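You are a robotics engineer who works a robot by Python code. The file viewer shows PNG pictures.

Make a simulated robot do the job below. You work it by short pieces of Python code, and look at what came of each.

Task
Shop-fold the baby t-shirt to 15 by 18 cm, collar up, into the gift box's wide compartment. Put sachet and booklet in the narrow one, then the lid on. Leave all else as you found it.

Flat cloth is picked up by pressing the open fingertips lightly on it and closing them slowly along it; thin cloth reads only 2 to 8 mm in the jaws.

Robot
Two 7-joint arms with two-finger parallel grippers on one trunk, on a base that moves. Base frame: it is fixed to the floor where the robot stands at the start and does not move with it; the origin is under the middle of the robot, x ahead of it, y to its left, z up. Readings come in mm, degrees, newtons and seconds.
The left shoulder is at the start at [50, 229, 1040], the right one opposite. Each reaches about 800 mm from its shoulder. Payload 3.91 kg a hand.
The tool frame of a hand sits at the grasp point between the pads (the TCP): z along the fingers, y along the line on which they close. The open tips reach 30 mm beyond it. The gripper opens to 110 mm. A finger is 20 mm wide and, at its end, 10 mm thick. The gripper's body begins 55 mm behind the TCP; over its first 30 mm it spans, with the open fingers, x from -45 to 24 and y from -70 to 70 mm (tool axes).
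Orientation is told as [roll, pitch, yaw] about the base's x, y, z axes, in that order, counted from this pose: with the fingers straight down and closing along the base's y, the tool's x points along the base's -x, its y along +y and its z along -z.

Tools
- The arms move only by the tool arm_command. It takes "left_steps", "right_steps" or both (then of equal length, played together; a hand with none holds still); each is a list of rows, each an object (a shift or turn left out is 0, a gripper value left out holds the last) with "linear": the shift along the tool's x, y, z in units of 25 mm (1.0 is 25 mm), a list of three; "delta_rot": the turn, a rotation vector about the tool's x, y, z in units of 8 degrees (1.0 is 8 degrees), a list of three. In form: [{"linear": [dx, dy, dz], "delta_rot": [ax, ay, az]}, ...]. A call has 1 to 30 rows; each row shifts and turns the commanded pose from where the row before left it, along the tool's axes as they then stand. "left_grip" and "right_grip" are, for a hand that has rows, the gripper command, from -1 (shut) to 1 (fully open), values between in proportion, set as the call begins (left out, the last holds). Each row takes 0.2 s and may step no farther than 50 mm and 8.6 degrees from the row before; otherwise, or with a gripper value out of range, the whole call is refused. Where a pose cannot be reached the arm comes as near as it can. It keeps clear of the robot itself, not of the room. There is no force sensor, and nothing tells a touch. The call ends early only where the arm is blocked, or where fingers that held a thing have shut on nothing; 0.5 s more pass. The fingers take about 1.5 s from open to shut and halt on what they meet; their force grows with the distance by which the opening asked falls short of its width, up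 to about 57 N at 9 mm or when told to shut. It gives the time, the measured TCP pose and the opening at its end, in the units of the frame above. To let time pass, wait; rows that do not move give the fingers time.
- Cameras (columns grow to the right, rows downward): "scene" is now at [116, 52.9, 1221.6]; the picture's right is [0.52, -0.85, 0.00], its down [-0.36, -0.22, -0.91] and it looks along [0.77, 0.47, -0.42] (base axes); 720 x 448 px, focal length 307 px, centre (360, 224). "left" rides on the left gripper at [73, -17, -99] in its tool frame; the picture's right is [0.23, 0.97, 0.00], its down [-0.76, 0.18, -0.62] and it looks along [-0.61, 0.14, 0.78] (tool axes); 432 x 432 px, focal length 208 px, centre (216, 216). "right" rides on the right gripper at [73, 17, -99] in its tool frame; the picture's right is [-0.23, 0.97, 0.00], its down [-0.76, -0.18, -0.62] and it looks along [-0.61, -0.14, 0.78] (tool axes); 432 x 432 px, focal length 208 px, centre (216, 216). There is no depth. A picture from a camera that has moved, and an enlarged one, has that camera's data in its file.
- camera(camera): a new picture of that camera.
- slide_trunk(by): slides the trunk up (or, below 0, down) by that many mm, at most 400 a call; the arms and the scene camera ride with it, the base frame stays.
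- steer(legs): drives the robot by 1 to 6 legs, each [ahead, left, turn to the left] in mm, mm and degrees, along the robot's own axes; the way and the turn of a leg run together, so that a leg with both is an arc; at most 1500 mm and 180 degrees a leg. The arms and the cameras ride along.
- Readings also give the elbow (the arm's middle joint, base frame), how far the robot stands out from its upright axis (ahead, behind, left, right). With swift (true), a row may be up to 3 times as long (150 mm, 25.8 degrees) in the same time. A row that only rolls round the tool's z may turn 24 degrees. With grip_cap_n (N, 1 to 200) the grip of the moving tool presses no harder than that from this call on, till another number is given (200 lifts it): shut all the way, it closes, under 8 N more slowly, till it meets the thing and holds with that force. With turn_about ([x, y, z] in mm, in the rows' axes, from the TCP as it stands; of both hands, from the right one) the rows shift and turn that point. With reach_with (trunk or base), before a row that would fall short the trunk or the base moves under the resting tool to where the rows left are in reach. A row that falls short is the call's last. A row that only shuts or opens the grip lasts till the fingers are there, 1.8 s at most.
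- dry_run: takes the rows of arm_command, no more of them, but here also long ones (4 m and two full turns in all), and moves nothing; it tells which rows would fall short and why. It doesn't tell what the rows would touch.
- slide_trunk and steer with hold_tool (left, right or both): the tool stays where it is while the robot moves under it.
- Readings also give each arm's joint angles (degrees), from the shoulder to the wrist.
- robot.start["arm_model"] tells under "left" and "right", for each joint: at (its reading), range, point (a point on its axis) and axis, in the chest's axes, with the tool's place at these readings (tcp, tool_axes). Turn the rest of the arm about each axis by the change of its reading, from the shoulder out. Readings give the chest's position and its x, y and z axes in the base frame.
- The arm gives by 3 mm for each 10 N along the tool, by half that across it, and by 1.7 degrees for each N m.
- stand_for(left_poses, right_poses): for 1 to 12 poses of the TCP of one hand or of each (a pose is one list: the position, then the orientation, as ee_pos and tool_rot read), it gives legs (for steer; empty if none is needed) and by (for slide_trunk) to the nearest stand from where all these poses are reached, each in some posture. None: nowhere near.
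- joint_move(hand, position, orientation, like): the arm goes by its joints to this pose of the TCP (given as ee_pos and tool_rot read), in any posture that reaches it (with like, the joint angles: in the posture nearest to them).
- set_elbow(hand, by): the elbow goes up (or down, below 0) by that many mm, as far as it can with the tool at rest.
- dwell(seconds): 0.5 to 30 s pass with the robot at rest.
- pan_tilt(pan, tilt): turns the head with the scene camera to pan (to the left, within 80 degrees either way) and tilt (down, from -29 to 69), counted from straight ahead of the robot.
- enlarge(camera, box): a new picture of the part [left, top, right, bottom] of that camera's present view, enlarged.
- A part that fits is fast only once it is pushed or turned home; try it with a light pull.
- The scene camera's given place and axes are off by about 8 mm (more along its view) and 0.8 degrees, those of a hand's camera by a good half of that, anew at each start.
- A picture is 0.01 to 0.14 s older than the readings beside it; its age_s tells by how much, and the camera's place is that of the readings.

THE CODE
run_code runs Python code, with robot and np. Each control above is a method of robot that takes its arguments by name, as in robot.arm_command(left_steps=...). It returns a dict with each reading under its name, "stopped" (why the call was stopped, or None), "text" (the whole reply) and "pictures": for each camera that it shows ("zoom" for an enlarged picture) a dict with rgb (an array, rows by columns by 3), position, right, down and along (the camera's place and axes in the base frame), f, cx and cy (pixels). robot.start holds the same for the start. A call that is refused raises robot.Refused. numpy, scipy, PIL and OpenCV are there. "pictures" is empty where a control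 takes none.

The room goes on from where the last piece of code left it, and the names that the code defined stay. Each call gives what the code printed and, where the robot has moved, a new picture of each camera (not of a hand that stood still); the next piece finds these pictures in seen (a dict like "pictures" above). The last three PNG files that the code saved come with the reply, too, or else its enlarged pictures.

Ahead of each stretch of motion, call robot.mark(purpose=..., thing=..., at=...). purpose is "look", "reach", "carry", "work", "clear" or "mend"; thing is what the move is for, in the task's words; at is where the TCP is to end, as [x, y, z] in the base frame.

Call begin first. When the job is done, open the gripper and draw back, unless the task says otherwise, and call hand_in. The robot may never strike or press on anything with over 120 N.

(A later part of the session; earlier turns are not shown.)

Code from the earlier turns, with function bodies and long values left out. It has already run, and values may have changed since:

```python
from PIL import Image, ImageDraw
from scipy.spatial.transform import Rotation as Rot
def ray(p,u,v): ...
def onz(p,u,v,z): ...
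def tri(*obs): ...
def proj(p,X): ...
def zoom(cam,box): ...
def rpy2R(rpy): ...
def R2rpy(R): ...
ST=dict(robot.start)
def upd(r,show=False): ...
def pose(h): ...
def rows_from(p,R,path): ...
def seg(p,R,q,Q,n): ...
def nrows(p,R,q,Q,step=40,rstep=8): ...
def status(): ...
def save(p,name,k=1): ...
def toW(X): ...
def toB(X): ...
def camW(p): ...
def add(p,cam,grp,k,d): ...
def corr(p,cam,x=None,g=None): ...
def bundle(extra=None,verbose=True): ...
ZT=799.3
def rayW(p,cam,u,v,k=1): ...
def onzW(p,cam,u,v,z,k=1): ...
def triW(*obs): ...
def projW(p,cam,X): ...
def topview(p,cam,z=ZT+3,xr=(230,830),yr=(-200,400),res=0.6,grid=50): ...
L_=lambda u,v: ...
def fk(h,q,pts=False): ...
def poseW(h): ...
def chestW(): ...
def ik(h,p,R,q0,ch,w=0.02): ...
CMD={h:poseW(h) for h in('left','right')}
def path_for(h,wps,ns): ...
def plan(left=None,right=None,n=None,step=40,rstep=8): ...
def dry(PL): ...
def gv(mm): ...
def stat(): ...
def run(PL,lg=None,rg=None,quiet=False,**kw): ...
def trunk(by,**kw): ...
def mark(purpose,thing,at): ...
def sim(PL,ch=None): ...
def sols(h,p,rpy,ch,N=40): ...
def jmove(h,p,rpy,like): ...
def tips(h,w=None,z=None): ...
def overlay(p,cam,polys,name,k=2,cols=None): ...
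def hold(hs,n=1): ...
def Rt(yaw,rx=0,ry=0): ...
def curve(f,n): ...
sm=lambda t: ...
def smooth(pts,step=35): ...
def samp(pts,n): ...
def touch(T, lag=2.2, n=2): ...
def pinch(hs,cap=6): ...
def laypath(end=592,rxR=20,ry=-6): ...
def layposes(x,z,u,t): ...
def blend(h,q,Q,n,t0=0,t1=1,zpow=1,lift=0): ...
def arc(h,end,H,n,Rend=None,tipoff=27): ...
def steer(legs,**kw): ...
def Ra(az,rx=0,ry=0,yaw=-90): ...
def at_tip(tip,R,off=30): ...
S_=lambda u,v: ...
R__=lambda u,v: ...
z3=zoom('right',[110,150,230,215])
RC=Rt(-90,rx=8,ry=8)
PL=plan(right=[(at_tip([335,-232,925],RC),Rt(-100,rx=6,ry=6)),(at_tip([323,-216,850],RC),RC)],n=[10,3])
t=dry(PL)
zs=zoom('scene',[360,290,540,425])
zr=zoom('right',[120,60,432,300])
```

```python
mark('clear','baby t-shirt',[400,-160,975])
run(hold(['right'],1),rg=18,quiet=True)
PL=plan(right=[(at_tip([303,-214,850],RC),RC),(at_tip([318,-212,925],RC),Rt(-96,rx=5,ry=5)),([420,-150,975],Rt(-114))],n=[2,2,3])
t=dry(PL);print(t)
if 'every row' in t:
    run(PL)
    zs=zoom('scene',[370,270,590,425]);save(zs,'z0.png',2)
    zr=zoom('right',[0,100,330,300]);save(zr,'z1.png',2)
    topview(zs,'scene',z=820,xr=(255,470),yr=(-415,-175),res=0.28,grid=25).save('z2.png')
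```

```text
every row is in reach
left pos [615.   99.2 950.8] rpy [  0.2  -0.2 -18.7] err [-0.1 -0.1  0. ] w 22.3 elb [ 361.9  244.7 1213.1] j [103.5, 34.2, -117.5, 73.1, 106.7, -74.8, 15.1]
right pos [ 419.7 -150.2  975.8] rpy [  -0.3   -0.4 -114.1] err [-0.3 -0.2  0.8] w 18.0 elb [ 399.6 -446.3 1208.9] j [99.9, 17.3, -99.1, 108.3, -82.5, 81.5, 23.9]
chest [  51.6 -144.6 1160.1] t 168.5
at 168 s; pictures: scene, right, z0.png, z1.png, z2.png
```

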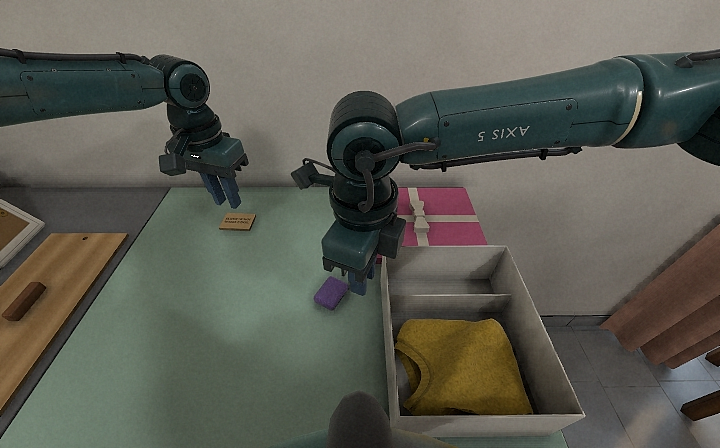

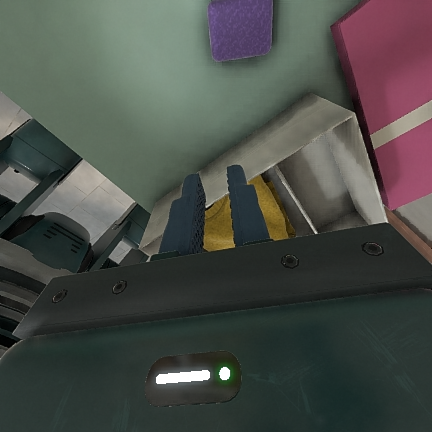

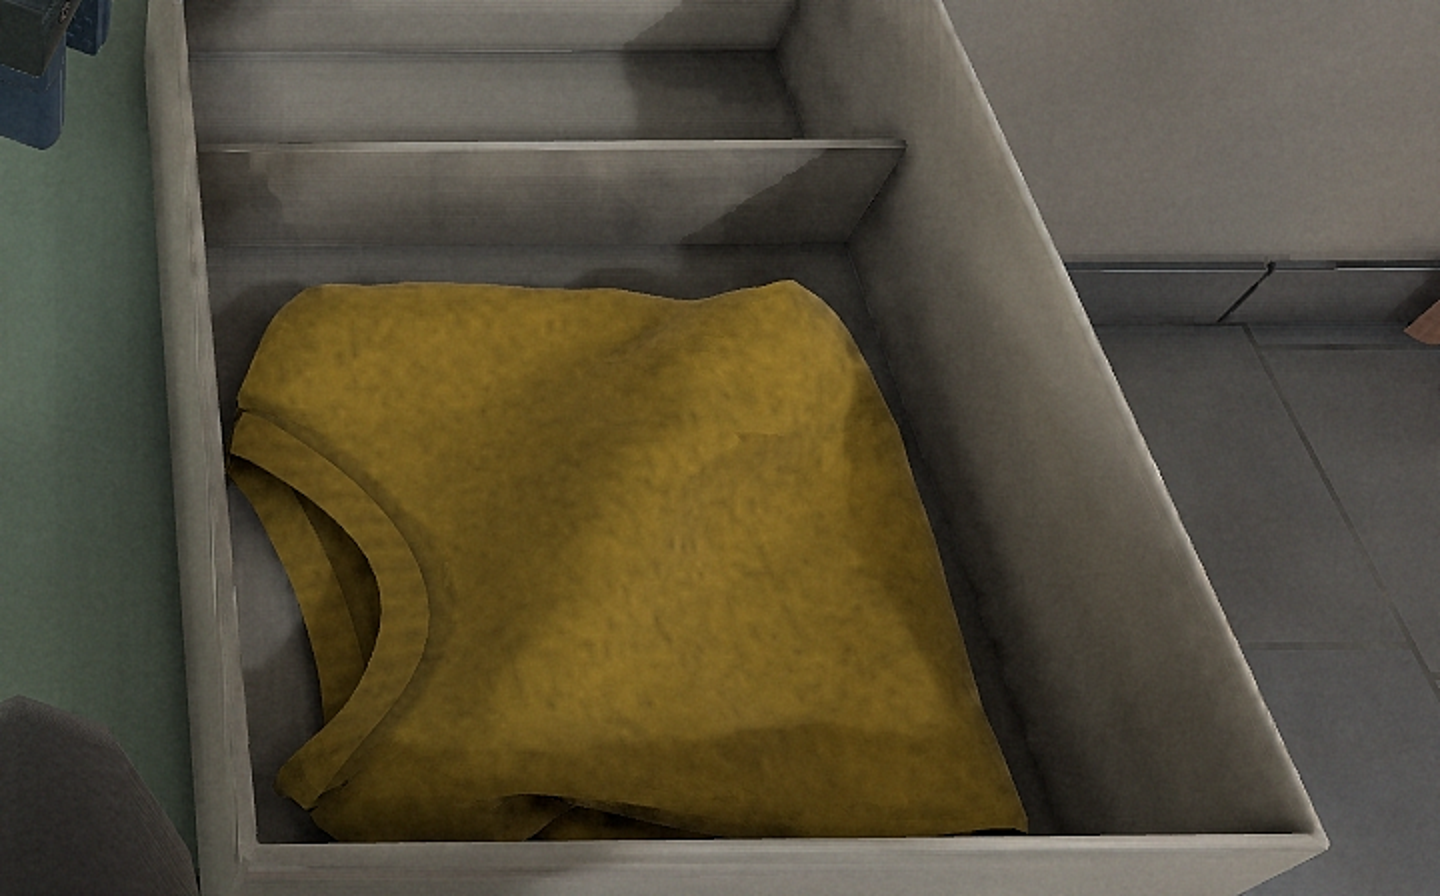

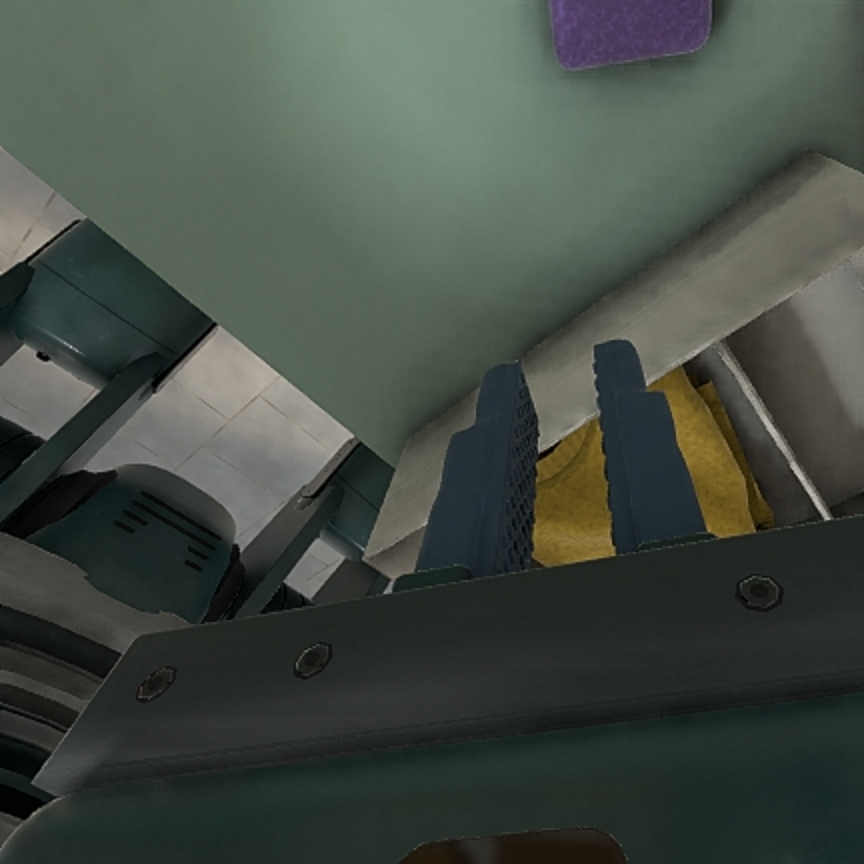

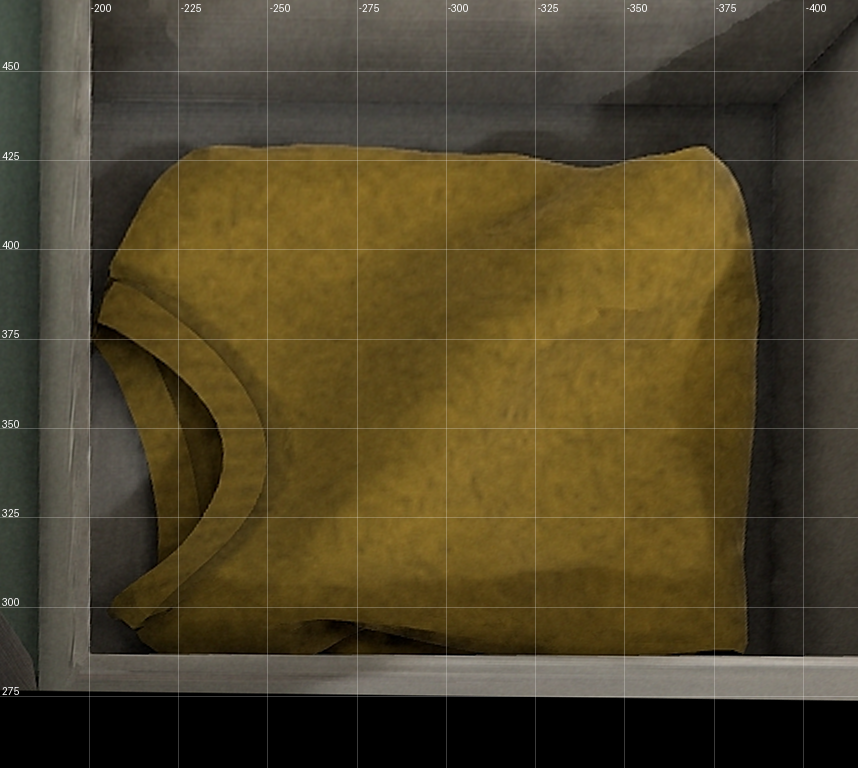

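```python
q1=zoom('scene',[300,265,360,320]);q2=zoom('right',[190,0,290,75]);q3=zoom('left',[195,145,295,225]);q4=zoom('scene',[205,200,270,242])
Image.fromarray(np.vstack([q1['rgb'],q4['rgb']])).save('z0.png');save(q2,'z1.png');save(q3,'z2.png')
```

```text
at 168 s; pictures: z0.png, z1.png, z2.png
```

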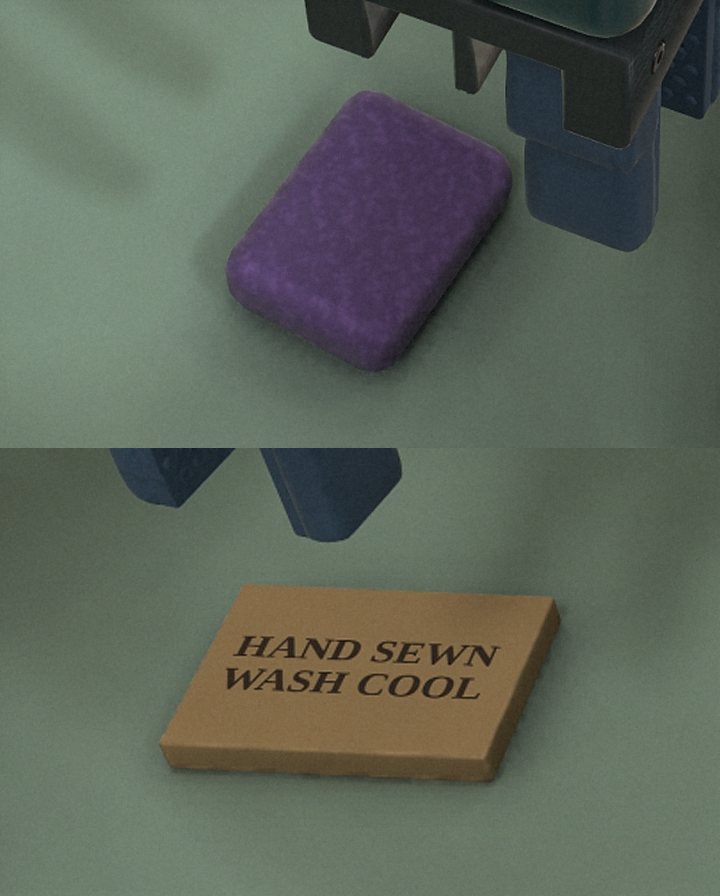

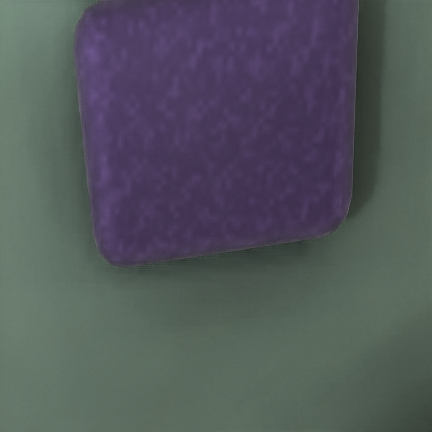

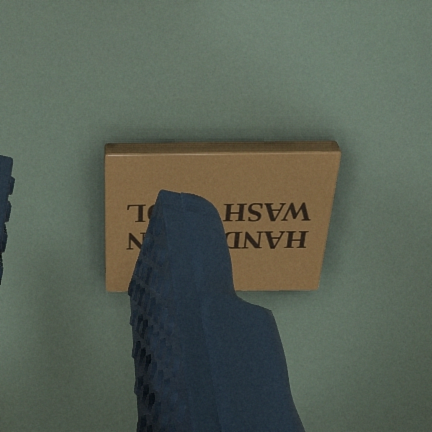

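```python
B=[triW((q4,'scene',u,v-448),(q3,'left',*w)) for (u,v),w in [((160,742),(342,152)),((487,760),(105,155)),((554,597),(106,292)),((244,585),(320,290))]]
print(B);print('bottom',onzW(q4,'scene',493,781-448,ZT),onzW(q4,'scene',170,768-448,ZT))
for z in (806,810,814): print(z,[onzW(q2,'right',u,v,z) for u,v in [(100,268),(349,232),(76,20),(357,10)]],[onzW(q1,'scene',u,v,z) for u,v in [(228,283),(377,368),(513,172),(365,90)]])
topview(q1,'scene',z=808,xr=(440,550),yr=(-150,-40),res=0.2,grid=10).save('z0.png')
topview(q2,'right',z=808,xr=(440,550),yr=(-150,-40),res=0.2,grid=10).save('z1.png')
```

```text
[(array([667.3, 169.9, 801.8]), [0.1, 0.1]), (array([661. ,  98.8, 802.4]), [0.2, 0.2]), (array([709.4,  95.1, 804.4]), [0.5, 0.5]), (array([718.7, 167.2, 800. ]), [0.5, 0.5])]
bottom [657.6  97.7 799.3] [662.1 166.9 799.3]
806 [array([455.5, -97.7, 806. ]), array([ 506.4, -127.8,  806. ]), array([477.2, -61.3, 806. ]), array([525.1, -95.9, 806. ])] [array([476.8, -63.4, 806. ]), array([455.4, -97.9, 806. ]), array([ 505.4, -127. ,  806. ]), array([528.8, -91.3, 806. ])]
810 [array([455.6, -97.5, 810. ]), array([ 505.8, -127.3,  810. ]), array([477. , -61.7, 810. ]), array([524.2, -95.8, 810. ])] [array([474.4, -64.1, 810. ]), array([453.1, -98.3, 810. ]), array([ 502.7, -127.1,  810. ]), array([526. , -91.7, 810. ])]
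814 [array([455.7, -97.4, 814. ]), array([ 505.2, -126.7,  814. ]), array([476.8, -62.1, 814. ]), array([523.4, -95.7, 814. ])] [array([471.9, -64.7, 814. ]), array([450.9, -98.6, 814. ]), array([ 500.1, -127.3,  814. ]), array([523.2, -92.1, 814. ])]
at 168 s; pictures: z0.png, z1.png
```

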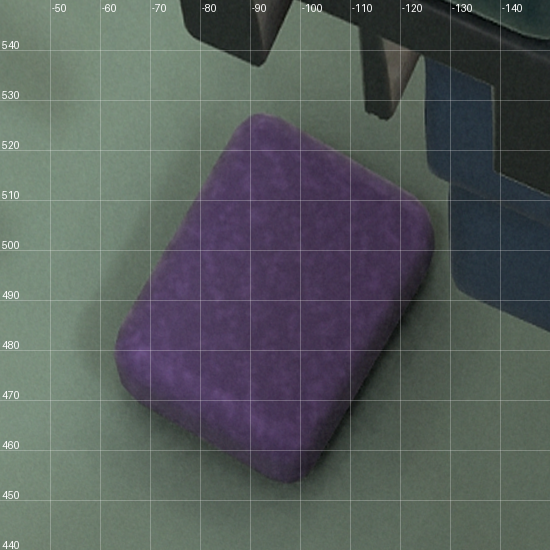

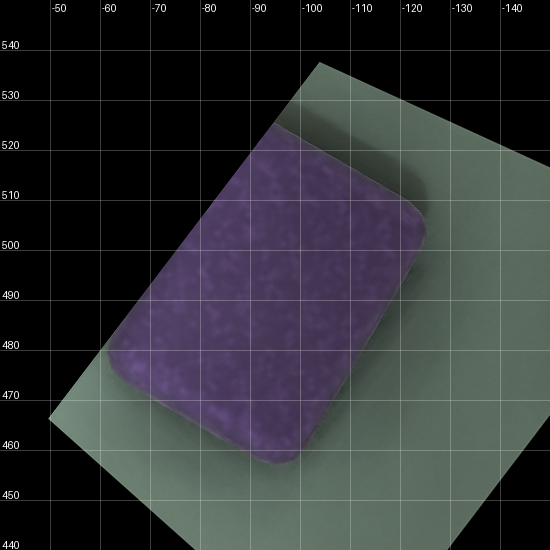

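```python
RS=Rt(-120);RB=Rot.from_euler('z',-4.2,degrees=True).as_matrix()@Rt(0,ry=-12)
PL={'left':blend('left',at_tip([688,131,828],RB),RB,5,zpow=1.6),'right':blend('right',at_tip([491.5,-94,835],RS),RS,5,t1=1,zpow=2.5)}
t=dry(PL);print(t)
if 'every row' in t:
    mark('reach','sachet and booklet',at_tip([491.5,-94,803],RS));run(PL,lg=90,rg=80)
    zl=zoom('left',[90,70,330,310]);zr=zoom('right',[100,70,340,310])
    overlay(zl,'left',tips('left')+tips('left',z=802),'z0.png',cols=['red']*2+['cyan']*2)
    overlay(zr,'right',tips('right')+tips('right',z=806),'z1.png',cols=['red']*2+['cyan']*2)
```

```text
every row is in reach
Traceback (most recent call last):
  File "code74", line 6, in <module>
    mark('reach','sachet and booklet',at_tip([491.5,-94,803],RS));run(PL,lg=90,rg=80)
                                                                  ~~~^^^^^^^^^^^^^^^^
  File "code15", line 51, in run
    r=upd(robot.arm_command(**args,**kw))
          ~~~~~~~~~~~~~~~~~^^^^^^^^^^^^^
Refused: row 5 steps farther than a row can; nothing moved
at 168 s; pictures: scene
```

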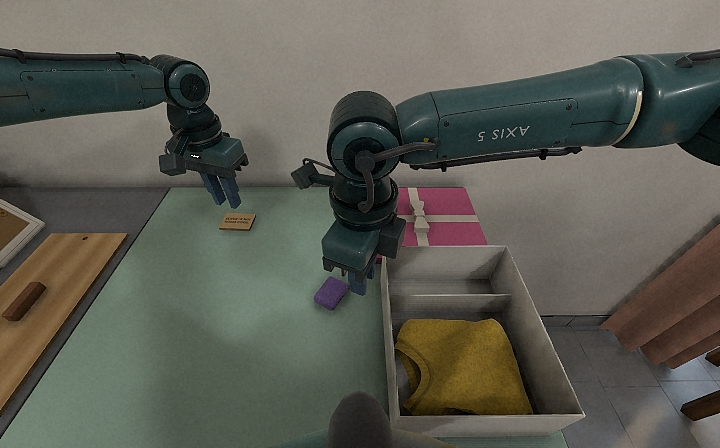

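```python
PL={'left':blend('left',at_tip([688,131,828],RB),RB,7,zpow=1.5),'right':blend('right',at_tip([491.5,-94,835],RS),RS,7,zpow=2)}
mark('reach','sachet and booklet',at_tip([491.5,-94,803],RS));run(PL,lg=90,rg=80)
zl=zoom('left',[90,70,330,310]);zr=zoom('right',[100,70,340,310])
overlay(zl,'left',tips('left')+tips('left',z=802),'z0.png',cols=['red']*2+['cyan']*2)
overlay(zr,'right',tips('right')+tips('right',z=806),'z1.png',cols=['red']*2+['cyan']*2)
```

```text
left pos [681.4 131.4 857.7] rpy [ -0.1 -12.2  -4.2] err [-0.4 -0.1  0.4] w 90.0 elb [ 378.1  225.9 1154.1] j [90.7, 30.2, -118.3, 57.0, 102.0, -55.8, 21.0]
right pos [490.9 -93.9 865.1] rpy [   0.1   -0.2 -119.9] err [-0.6  0.1  0.1] w 79.4 elb [ 412.3 -370.6 1139.1] j [87.1, 3.2, -105.9, 80.7, -90.4, 74.0, 18.0]
chest [  51.4 -144.7 1160.2] t 170.4
at 170 s; pictures: scene, right, left, z0.png, z1.png
```

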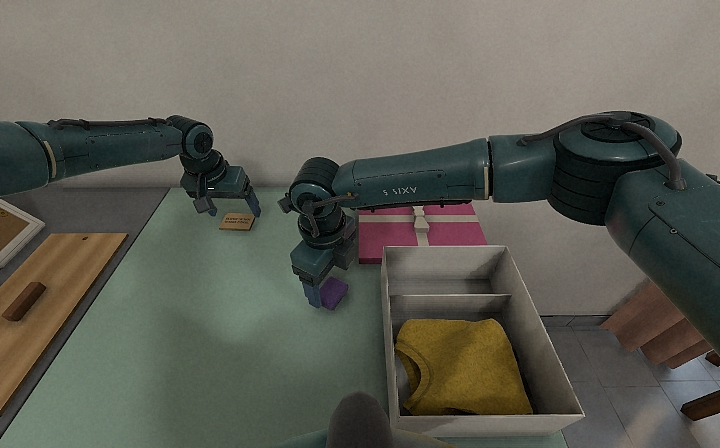

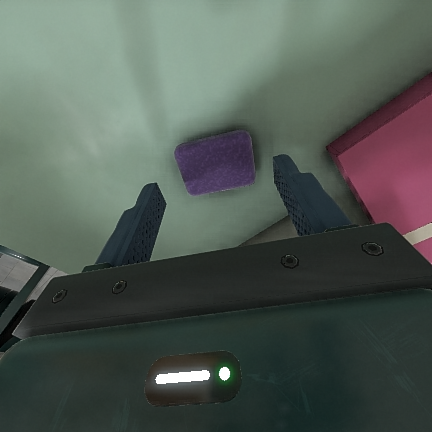

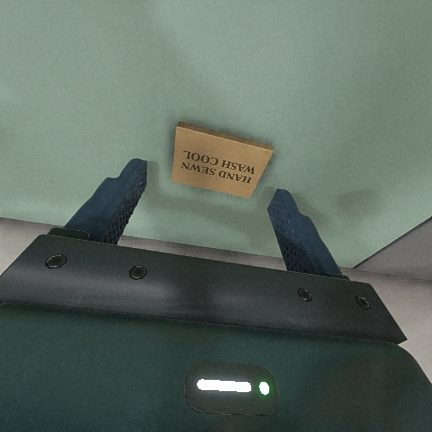

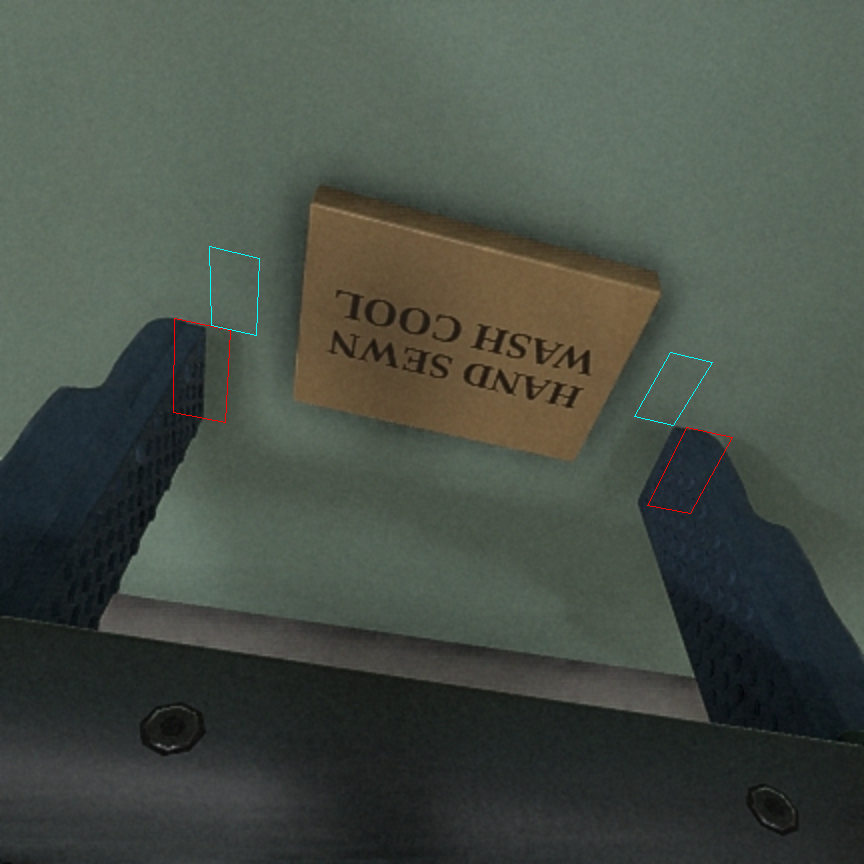

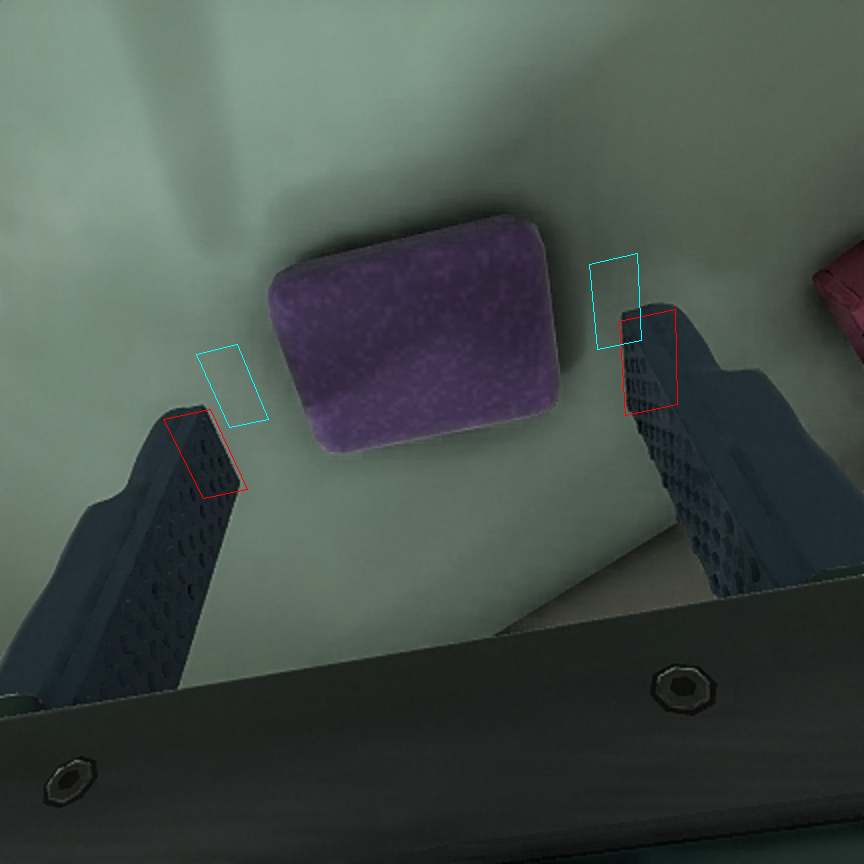

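```python
a_=at_tip([689,134,800],RB);a_[2]=831.5
run(plan(left=[(a_,RB)],right=[(at_tip([491.5,-94,803],RS),RS)],n=[3]))
run(hold(['left','right'],1),lg=0,rg=0,grip_cap_n=9)
zl=zoom('left',[90,70,330,310]);zr=zoom('right',[100,70,340,310]);save(zl,'z0.png');save(zr,'z1.png')
```

```text
left pos [682.6 133.5 831.8] rpy [ -0.1 -12.2  -4.3] err [-0.2 -1.   0.3] w 90.0 elb [ 379.5  220.4 1137. ] j [87.1, 29.0, -117.5, 53.6, 101.7, -53.9, 19.5]
right pos [491.3 -93.8 833.6] rpy [   0.1   -0.1 -119.9] err [-0.2  0.2  0.6] w 79.4 elb [ 410.7 -365.9 1120.9] j [83.9, 2.2, -107.8, 78.3, -92.6, 71.3, 17.4]
chest [  51.6 -144.8 1160.2] t 171.5
left pos [682.7 133.8 831.5] rpy [  0.  -12.2  -4.3] err [-0.1 -0.7 -0. ] w 69.6 elb [ 379.5  220.4 1137. ] j [87.1, 29.1, -117.5, 53.6, 101.6, -53.9, 19.5]
right pos [491.4 -94.4 833.3] rpy [   0.1   -0.1 -119.8] err [-0.1 -0.4  0.3] w 59.5 elb [ 410.4 -366.8 1121.1] j [83.9, 2.4, -107.8, 78.4, -92.7, 71.3, 17.4]
chest [  51.7 -144.7 1160.2] t 173.2
at 173 s; pictures: scene, right, left, z0.png, z1.png
```

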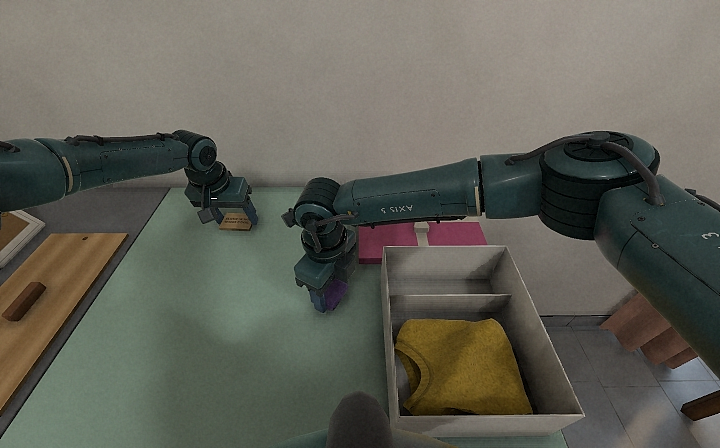

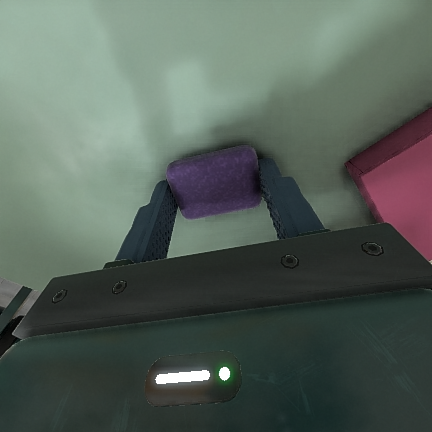

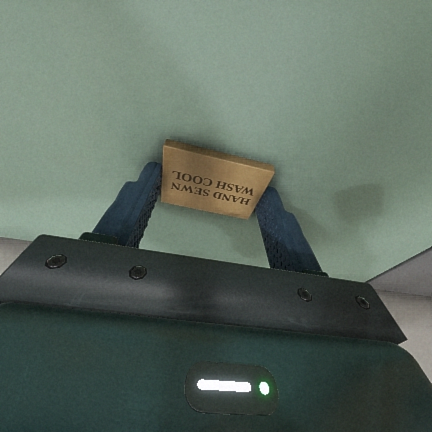

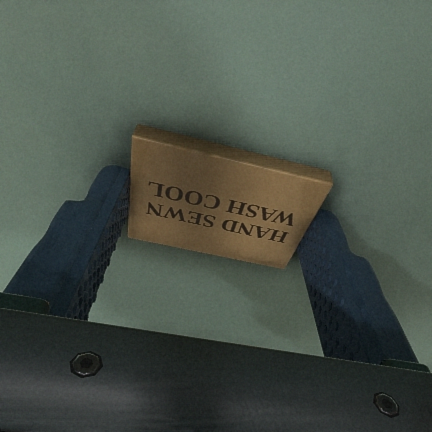

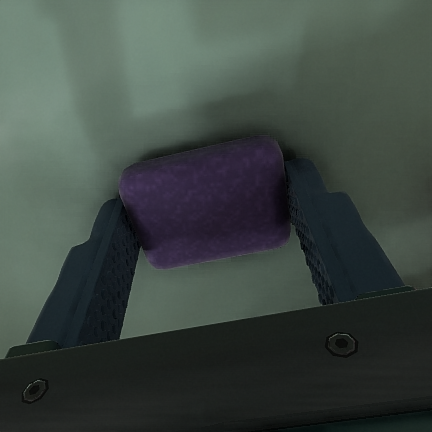

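```python
RS2=Rt(-180,rx=-8);RB2=Rt(0,ry=-12)
PL=plan(left=[(at_tip([686,134,835],RB),RB),(at_tip([650,110,900],RB),RB),(at_tip([590,30,935],RB2),RB2)],
        right=[(at_tip([491,-94,845],RS),RS),(at_tip([484,-112,925],RS),Rt(-136)),(at_tip([440,-290,945],Rt(-180,rx=-4)),Rt(-180,rx=-4))],n=[2,3,6])
t=dry(PL);print(t)
if 'every row' in t:
    mark('carry','sachet',at_tip([486,-353,809],RS2));run(PL)
    zr=zoom('right',[60,0,360,300]);save(zr,'z0.png',2)
    topview(zr,'right',z=812,xr=(255,540),yr=(-415,-175),res=0.3,grid=25).save('z1.png')
```

```text
every row is in reach
STOPPED: stopped in row 10 (right hand): the held thing left the tool; the commanded pose is now the measured one
time: 175.8
left_ee_pos: [822.6, 391.6, 955.0]
left_tool_rot: [0.2, -12.2, 16.2]
left_width: 69.6
left_joint angles: [107.6, 35.5, -119.6, 89.8, 95.2, -63.6, 50.3]
left_elbow: [526.8, 508.1, 1230.0]
right_ee_pos: [769.8, 68.3, 969.9]
right_tool_rot: [2.8, -0.3, -150.6]
right_width: 45.1
right_joint angles: [101.9, 31.2, -103.7, 111.6, -84.0, 82.2, 67.0]
right_elbow: [778.9, -217.9, 1212.1]
left joints allow a turn about the tool's z of: [220.0, -120.0]
right joints allow a turn about the tool's z of: [100.0, -240.0]
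trunk travel left (down, up): [-380.0, 123.0]
robot x, y, heading: [358.5, 37.7, 17.7]
stands out: [580.0, 300.0, 470.0, 440.0]
chest position: [359.7, 38.3, 1160.3]
chest axes: [[0.952, 0.3062, 0.0001], [-0.3062, 0.952, 0.0003], [0.0, -0.0003, 1.0]]
head pan, tilt: [-0.1, 45.0]
stopped in row 10 (right hand): the held thing left the tool; the commanded pose is now the measured one
left pos [600.   50.9 955. ] rpy [  0.2 -12.2  -1.5] err [0. 0. 0.] w 69.6 elb [ 353.6  251.8 1230. ] j [107.6, 35.5, -119.6, 89.8, 95.2, -63.6, 50.3]
right pos [ 451.4 -241.   969.9] rpy [   2.8   -0.3 -168.3] err [0. 0. 0.] w 45.1 elb [ 373.  -516.5 1212.1] j [101.9, 31.2, -103.7, 111.6, -84.0, 82.2, 67.0]
chest [  51.6 -144.9 1160.3] t 175.8
at 176 s; pictures: scene, right, left, z0.png, z1.png
```

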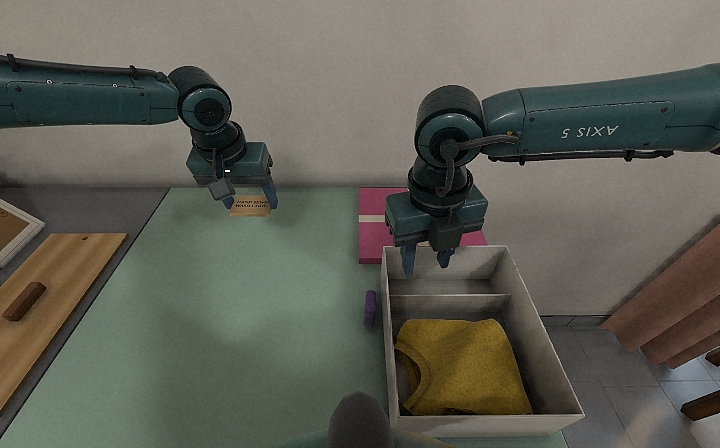

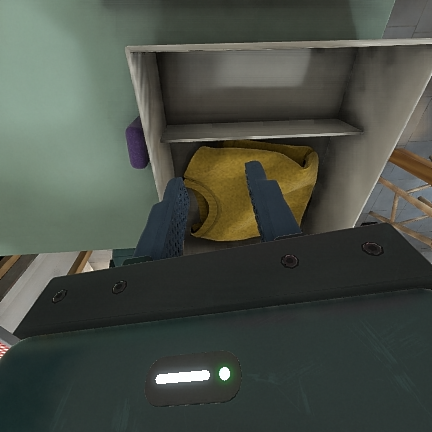

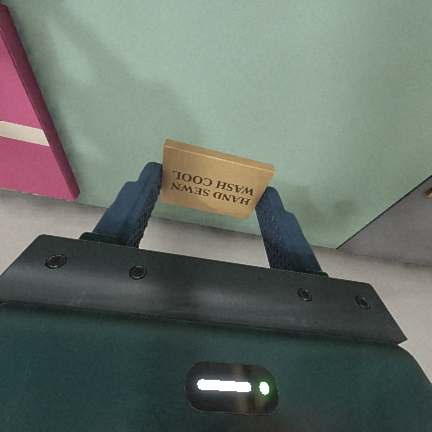

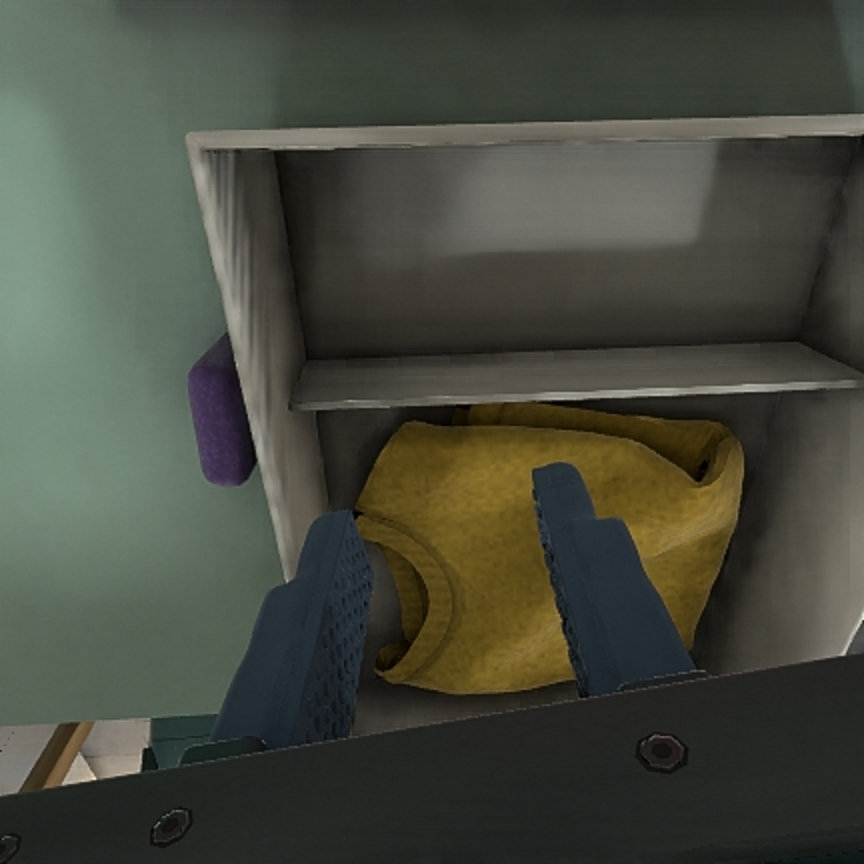

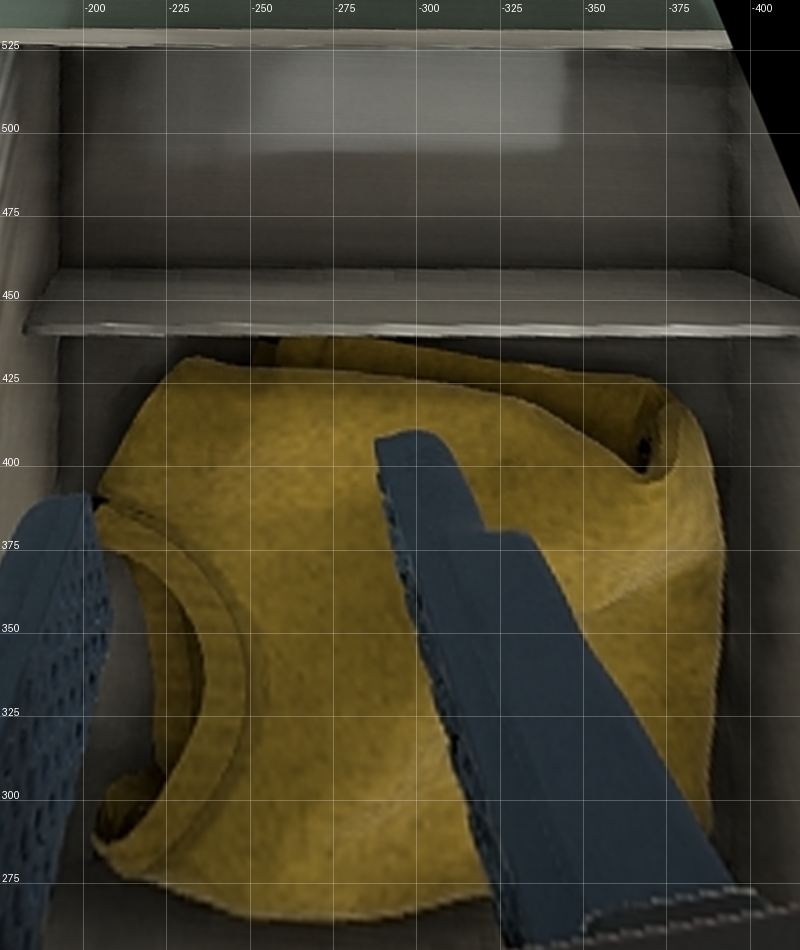

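```python
q1=zoom('scene',[340,280,410,340]);q2=zoom('right',[100,105,172,177]);q5=zoom('right',[170,125,330,255])
save(q1,'z0.png',2);save(q2,'z1.png',2);save(q5,'z2.png',2)
```

```text
at 178 s; pictures: z0.png, z1.png, z2.png
```

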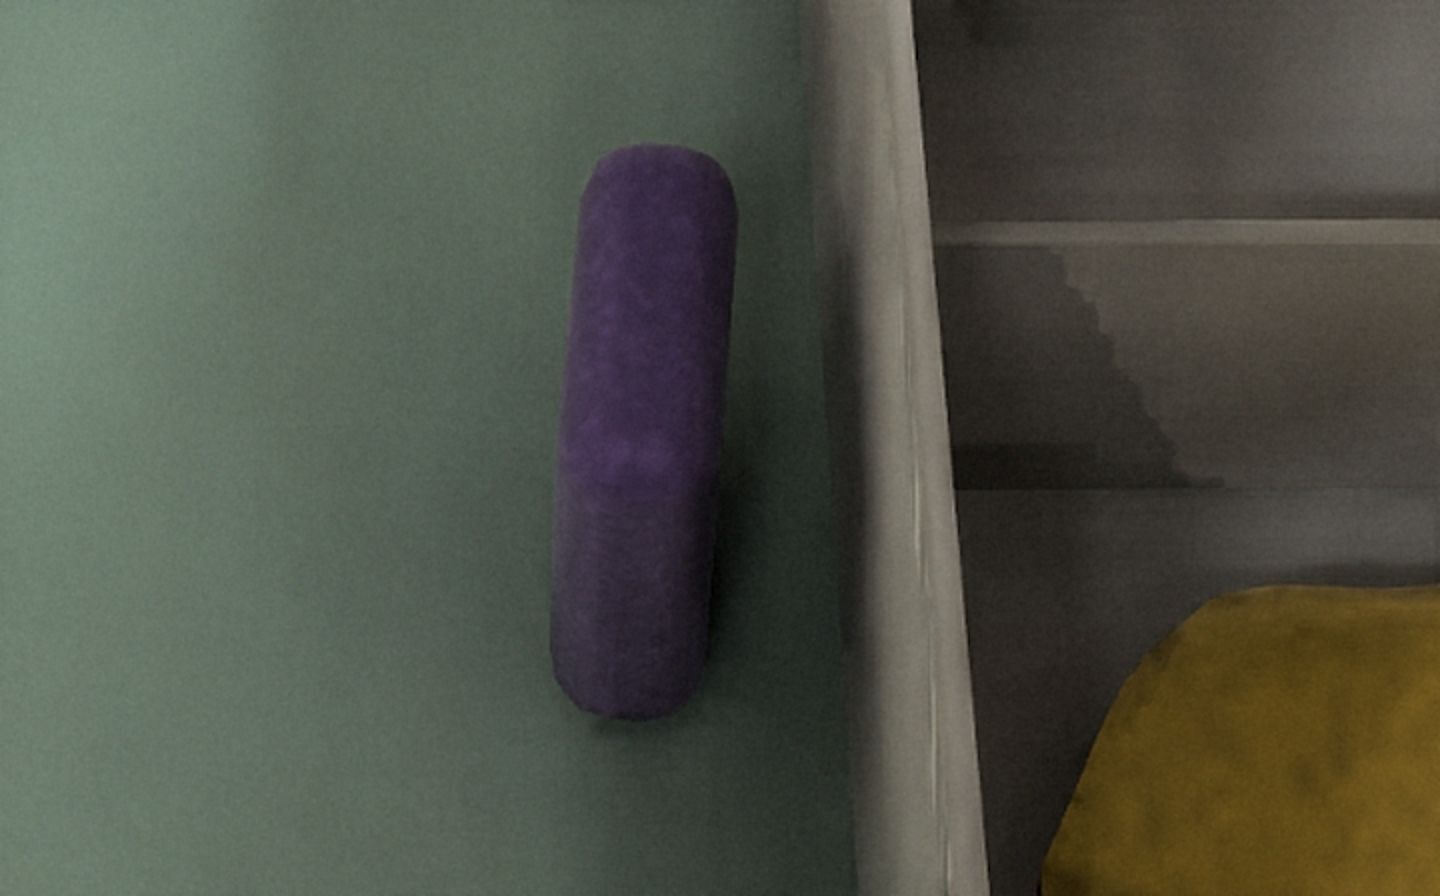

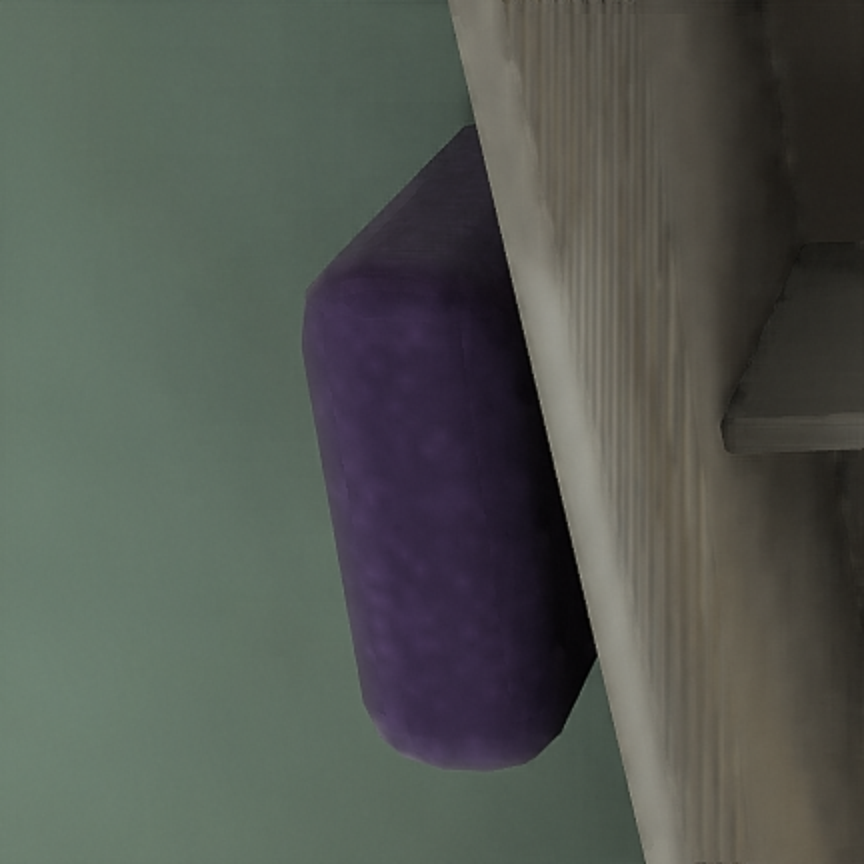

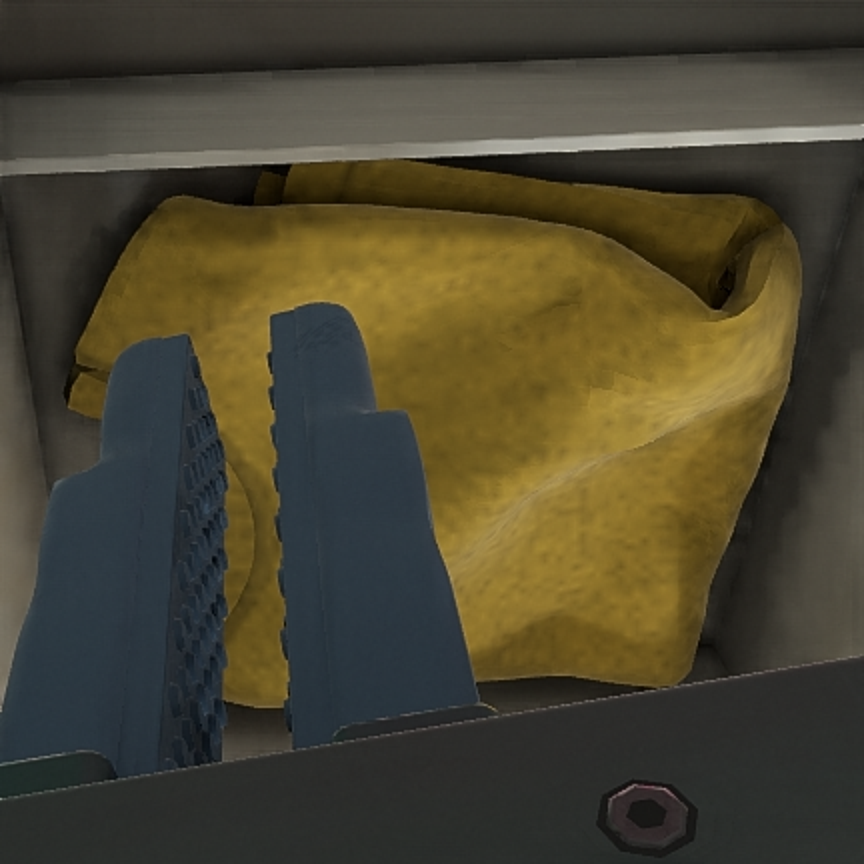

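```python
print(triW((q1,'scene',657,160,2),(q2,'right',410,295,2)),triW((q1,'scene',640,465,2),(q2,'right',468,760,2)),onzW(q1,'scene',630,718,ZT+1,2))
for z in (844,859): print(z,[onzW(q1,'scene',u,v,z,2) for u,v in [(657,145),(640,480),(560,450),(722,450)]],[onzW(q2,'right',u,v,z,2) for u,v in [(410,280),(470,770)]])
print('hem far',[onzW(q5,'right',u,v,808,2) for u,v in [(260,172),(290,165),(400,160),(560,183),(740,197)]])
print('near fold corner',triW((zs,'scene',1026,828,2),(q5,'right',688,678,2)),'far shoulder',triW((zs,'scene',315,286,2),(q5,'right',175,197,2)),'far tip',triW((zs,'scene',231,456,2),(q5,'right',68,405,2)),'far fold',triW((zs,'scene',790,281,2),(q5,'right',722,318,2)))
print('near tip',triW((zs,'scene',276,790,2),(zr,'right',378,672,2)))
print(onzW(zr,'right',470,694,825,2),onzW(zr,'right',470,694,835,2))
```

```text
(array([ 466.6, -166.3,  850.2]), [0.2, 0.2]) (array([ 426.7, -162.3,  853.5]), [0.3, 0.3]) [ 424.  -162.7  800.3]
844 [array([ 472.7, -166.5,  844. ]), array([ 430., -163.,  844.]), array([ 433.7, -154.3,  844. ]), array([ 433.5, -172.1,  844. ])] [array([ 466.1, -164.8,  844. ]), array([ 421.4, -158.6,  844. ])]
859 [array([ 463. , -165.7,  859. ]), array([ 421.7, -162.3,  859. ]), array([ 425.3, -153.9,  859. ]), array([ 425.1, -171.2,  859. ])] [array([ 470.1, -169.6,  859. ]), array([ 428.3, -163.8,  859. ])]
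hem far [array([ 436.4, -252.3,  808. ]), array([ 437.7, -259.3,  808. ]), array([ 437.7, -285. ,  808. ]), array([ 430.7, -323.6,  808. ]), array([ 425.3, -368.3,  808. ])]
near fold corner (array([ 285.7, -378.1,  830.3]), [0.2, 0.2]) far shoulder (array([ 432.8, -232.8,  812.2]), [0.4, 0.4]) far tip (array([ 381.3, -202.3,  815. ]), [0.8, 0.8]) far fold (array([ 413.1, -354.5,  848.1]), [3.2, 3.2])
near tip (array([ 297.2, -205.6,  823.5]), [0.4, 0.4])
[ 277.2 -257.3  825. ] [ 287.3 -256.4  835. ]
at 178 s; pictures: none, as the robot has not moved
```

```python
RQ=Rot.from_euler('z',-5,degrees=True).as_matrix()@Rt(-90,rx=-28)
RQ0=Rot.from_euler('z',-5,degrees=True).as_matrix()@Rt(-100,rx=-18)
tipq=np.array([446.5,-165.5,826]);pre=tipq-RQ[:,2]*48
PL=plan(right=[(at_tip([448,-135,925],RQ0),RQ0),(at_tip(pre,RQ),RQ)],n=[9,3])
t=dry(PL);print(t,pre)
print(robot.dry_run(right_steps=rows_from(*CMD['right'],PL['right']+[(at_tip(tipq,RQ),RQ)]))['text'])
if 'every row' in t:
    mark('mend','sachet',at_tip(tipq,RQ));run(PL,rg=68)
    p_,R_=poseW('right');fut=[c_+(tipq-pre) for c_ in tips('right')]
    zr=zoom('right',[100,70,340,310]);overlay(zr,'right',tips('right')+fut,'z1.png',cols=['red']*2+['cyan']*2)
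    zs=zoom('scene',[300,240,420,340]);overlay(zs,'scene',tips('right')+fut,'z0.png',cols=['red']*2+['cyan']*2)
```

```text
every row is in reach [ 448.5 -143.1  868.4]
every row is in reach
left pos [600.2  51.3 954.7] rpy [  0.1 -12.2  -1.4] err [ 0.2  0.4 -0.3] w 69.6 elb [ 353.6  251.8 1230. ] j [107.6, 35.6, -119.6, 89.8, 95.2, -63.6, 50.3]
right pos [ 449.4 -129.2  894.3] rpy [  0.  -28.  -95.1] err [-0.3 -0.2 -0.6] w 68.4 elb [ 408.5 -320.1 1161. ] j [91.5, -6.3, -110.2, 78.8, -84.7, 98.3, -0.8]
chest [  51.8 -144.6 1160.4] t 181.2
at 181 s; pictures: scene, right, z1.png, z0.png
```

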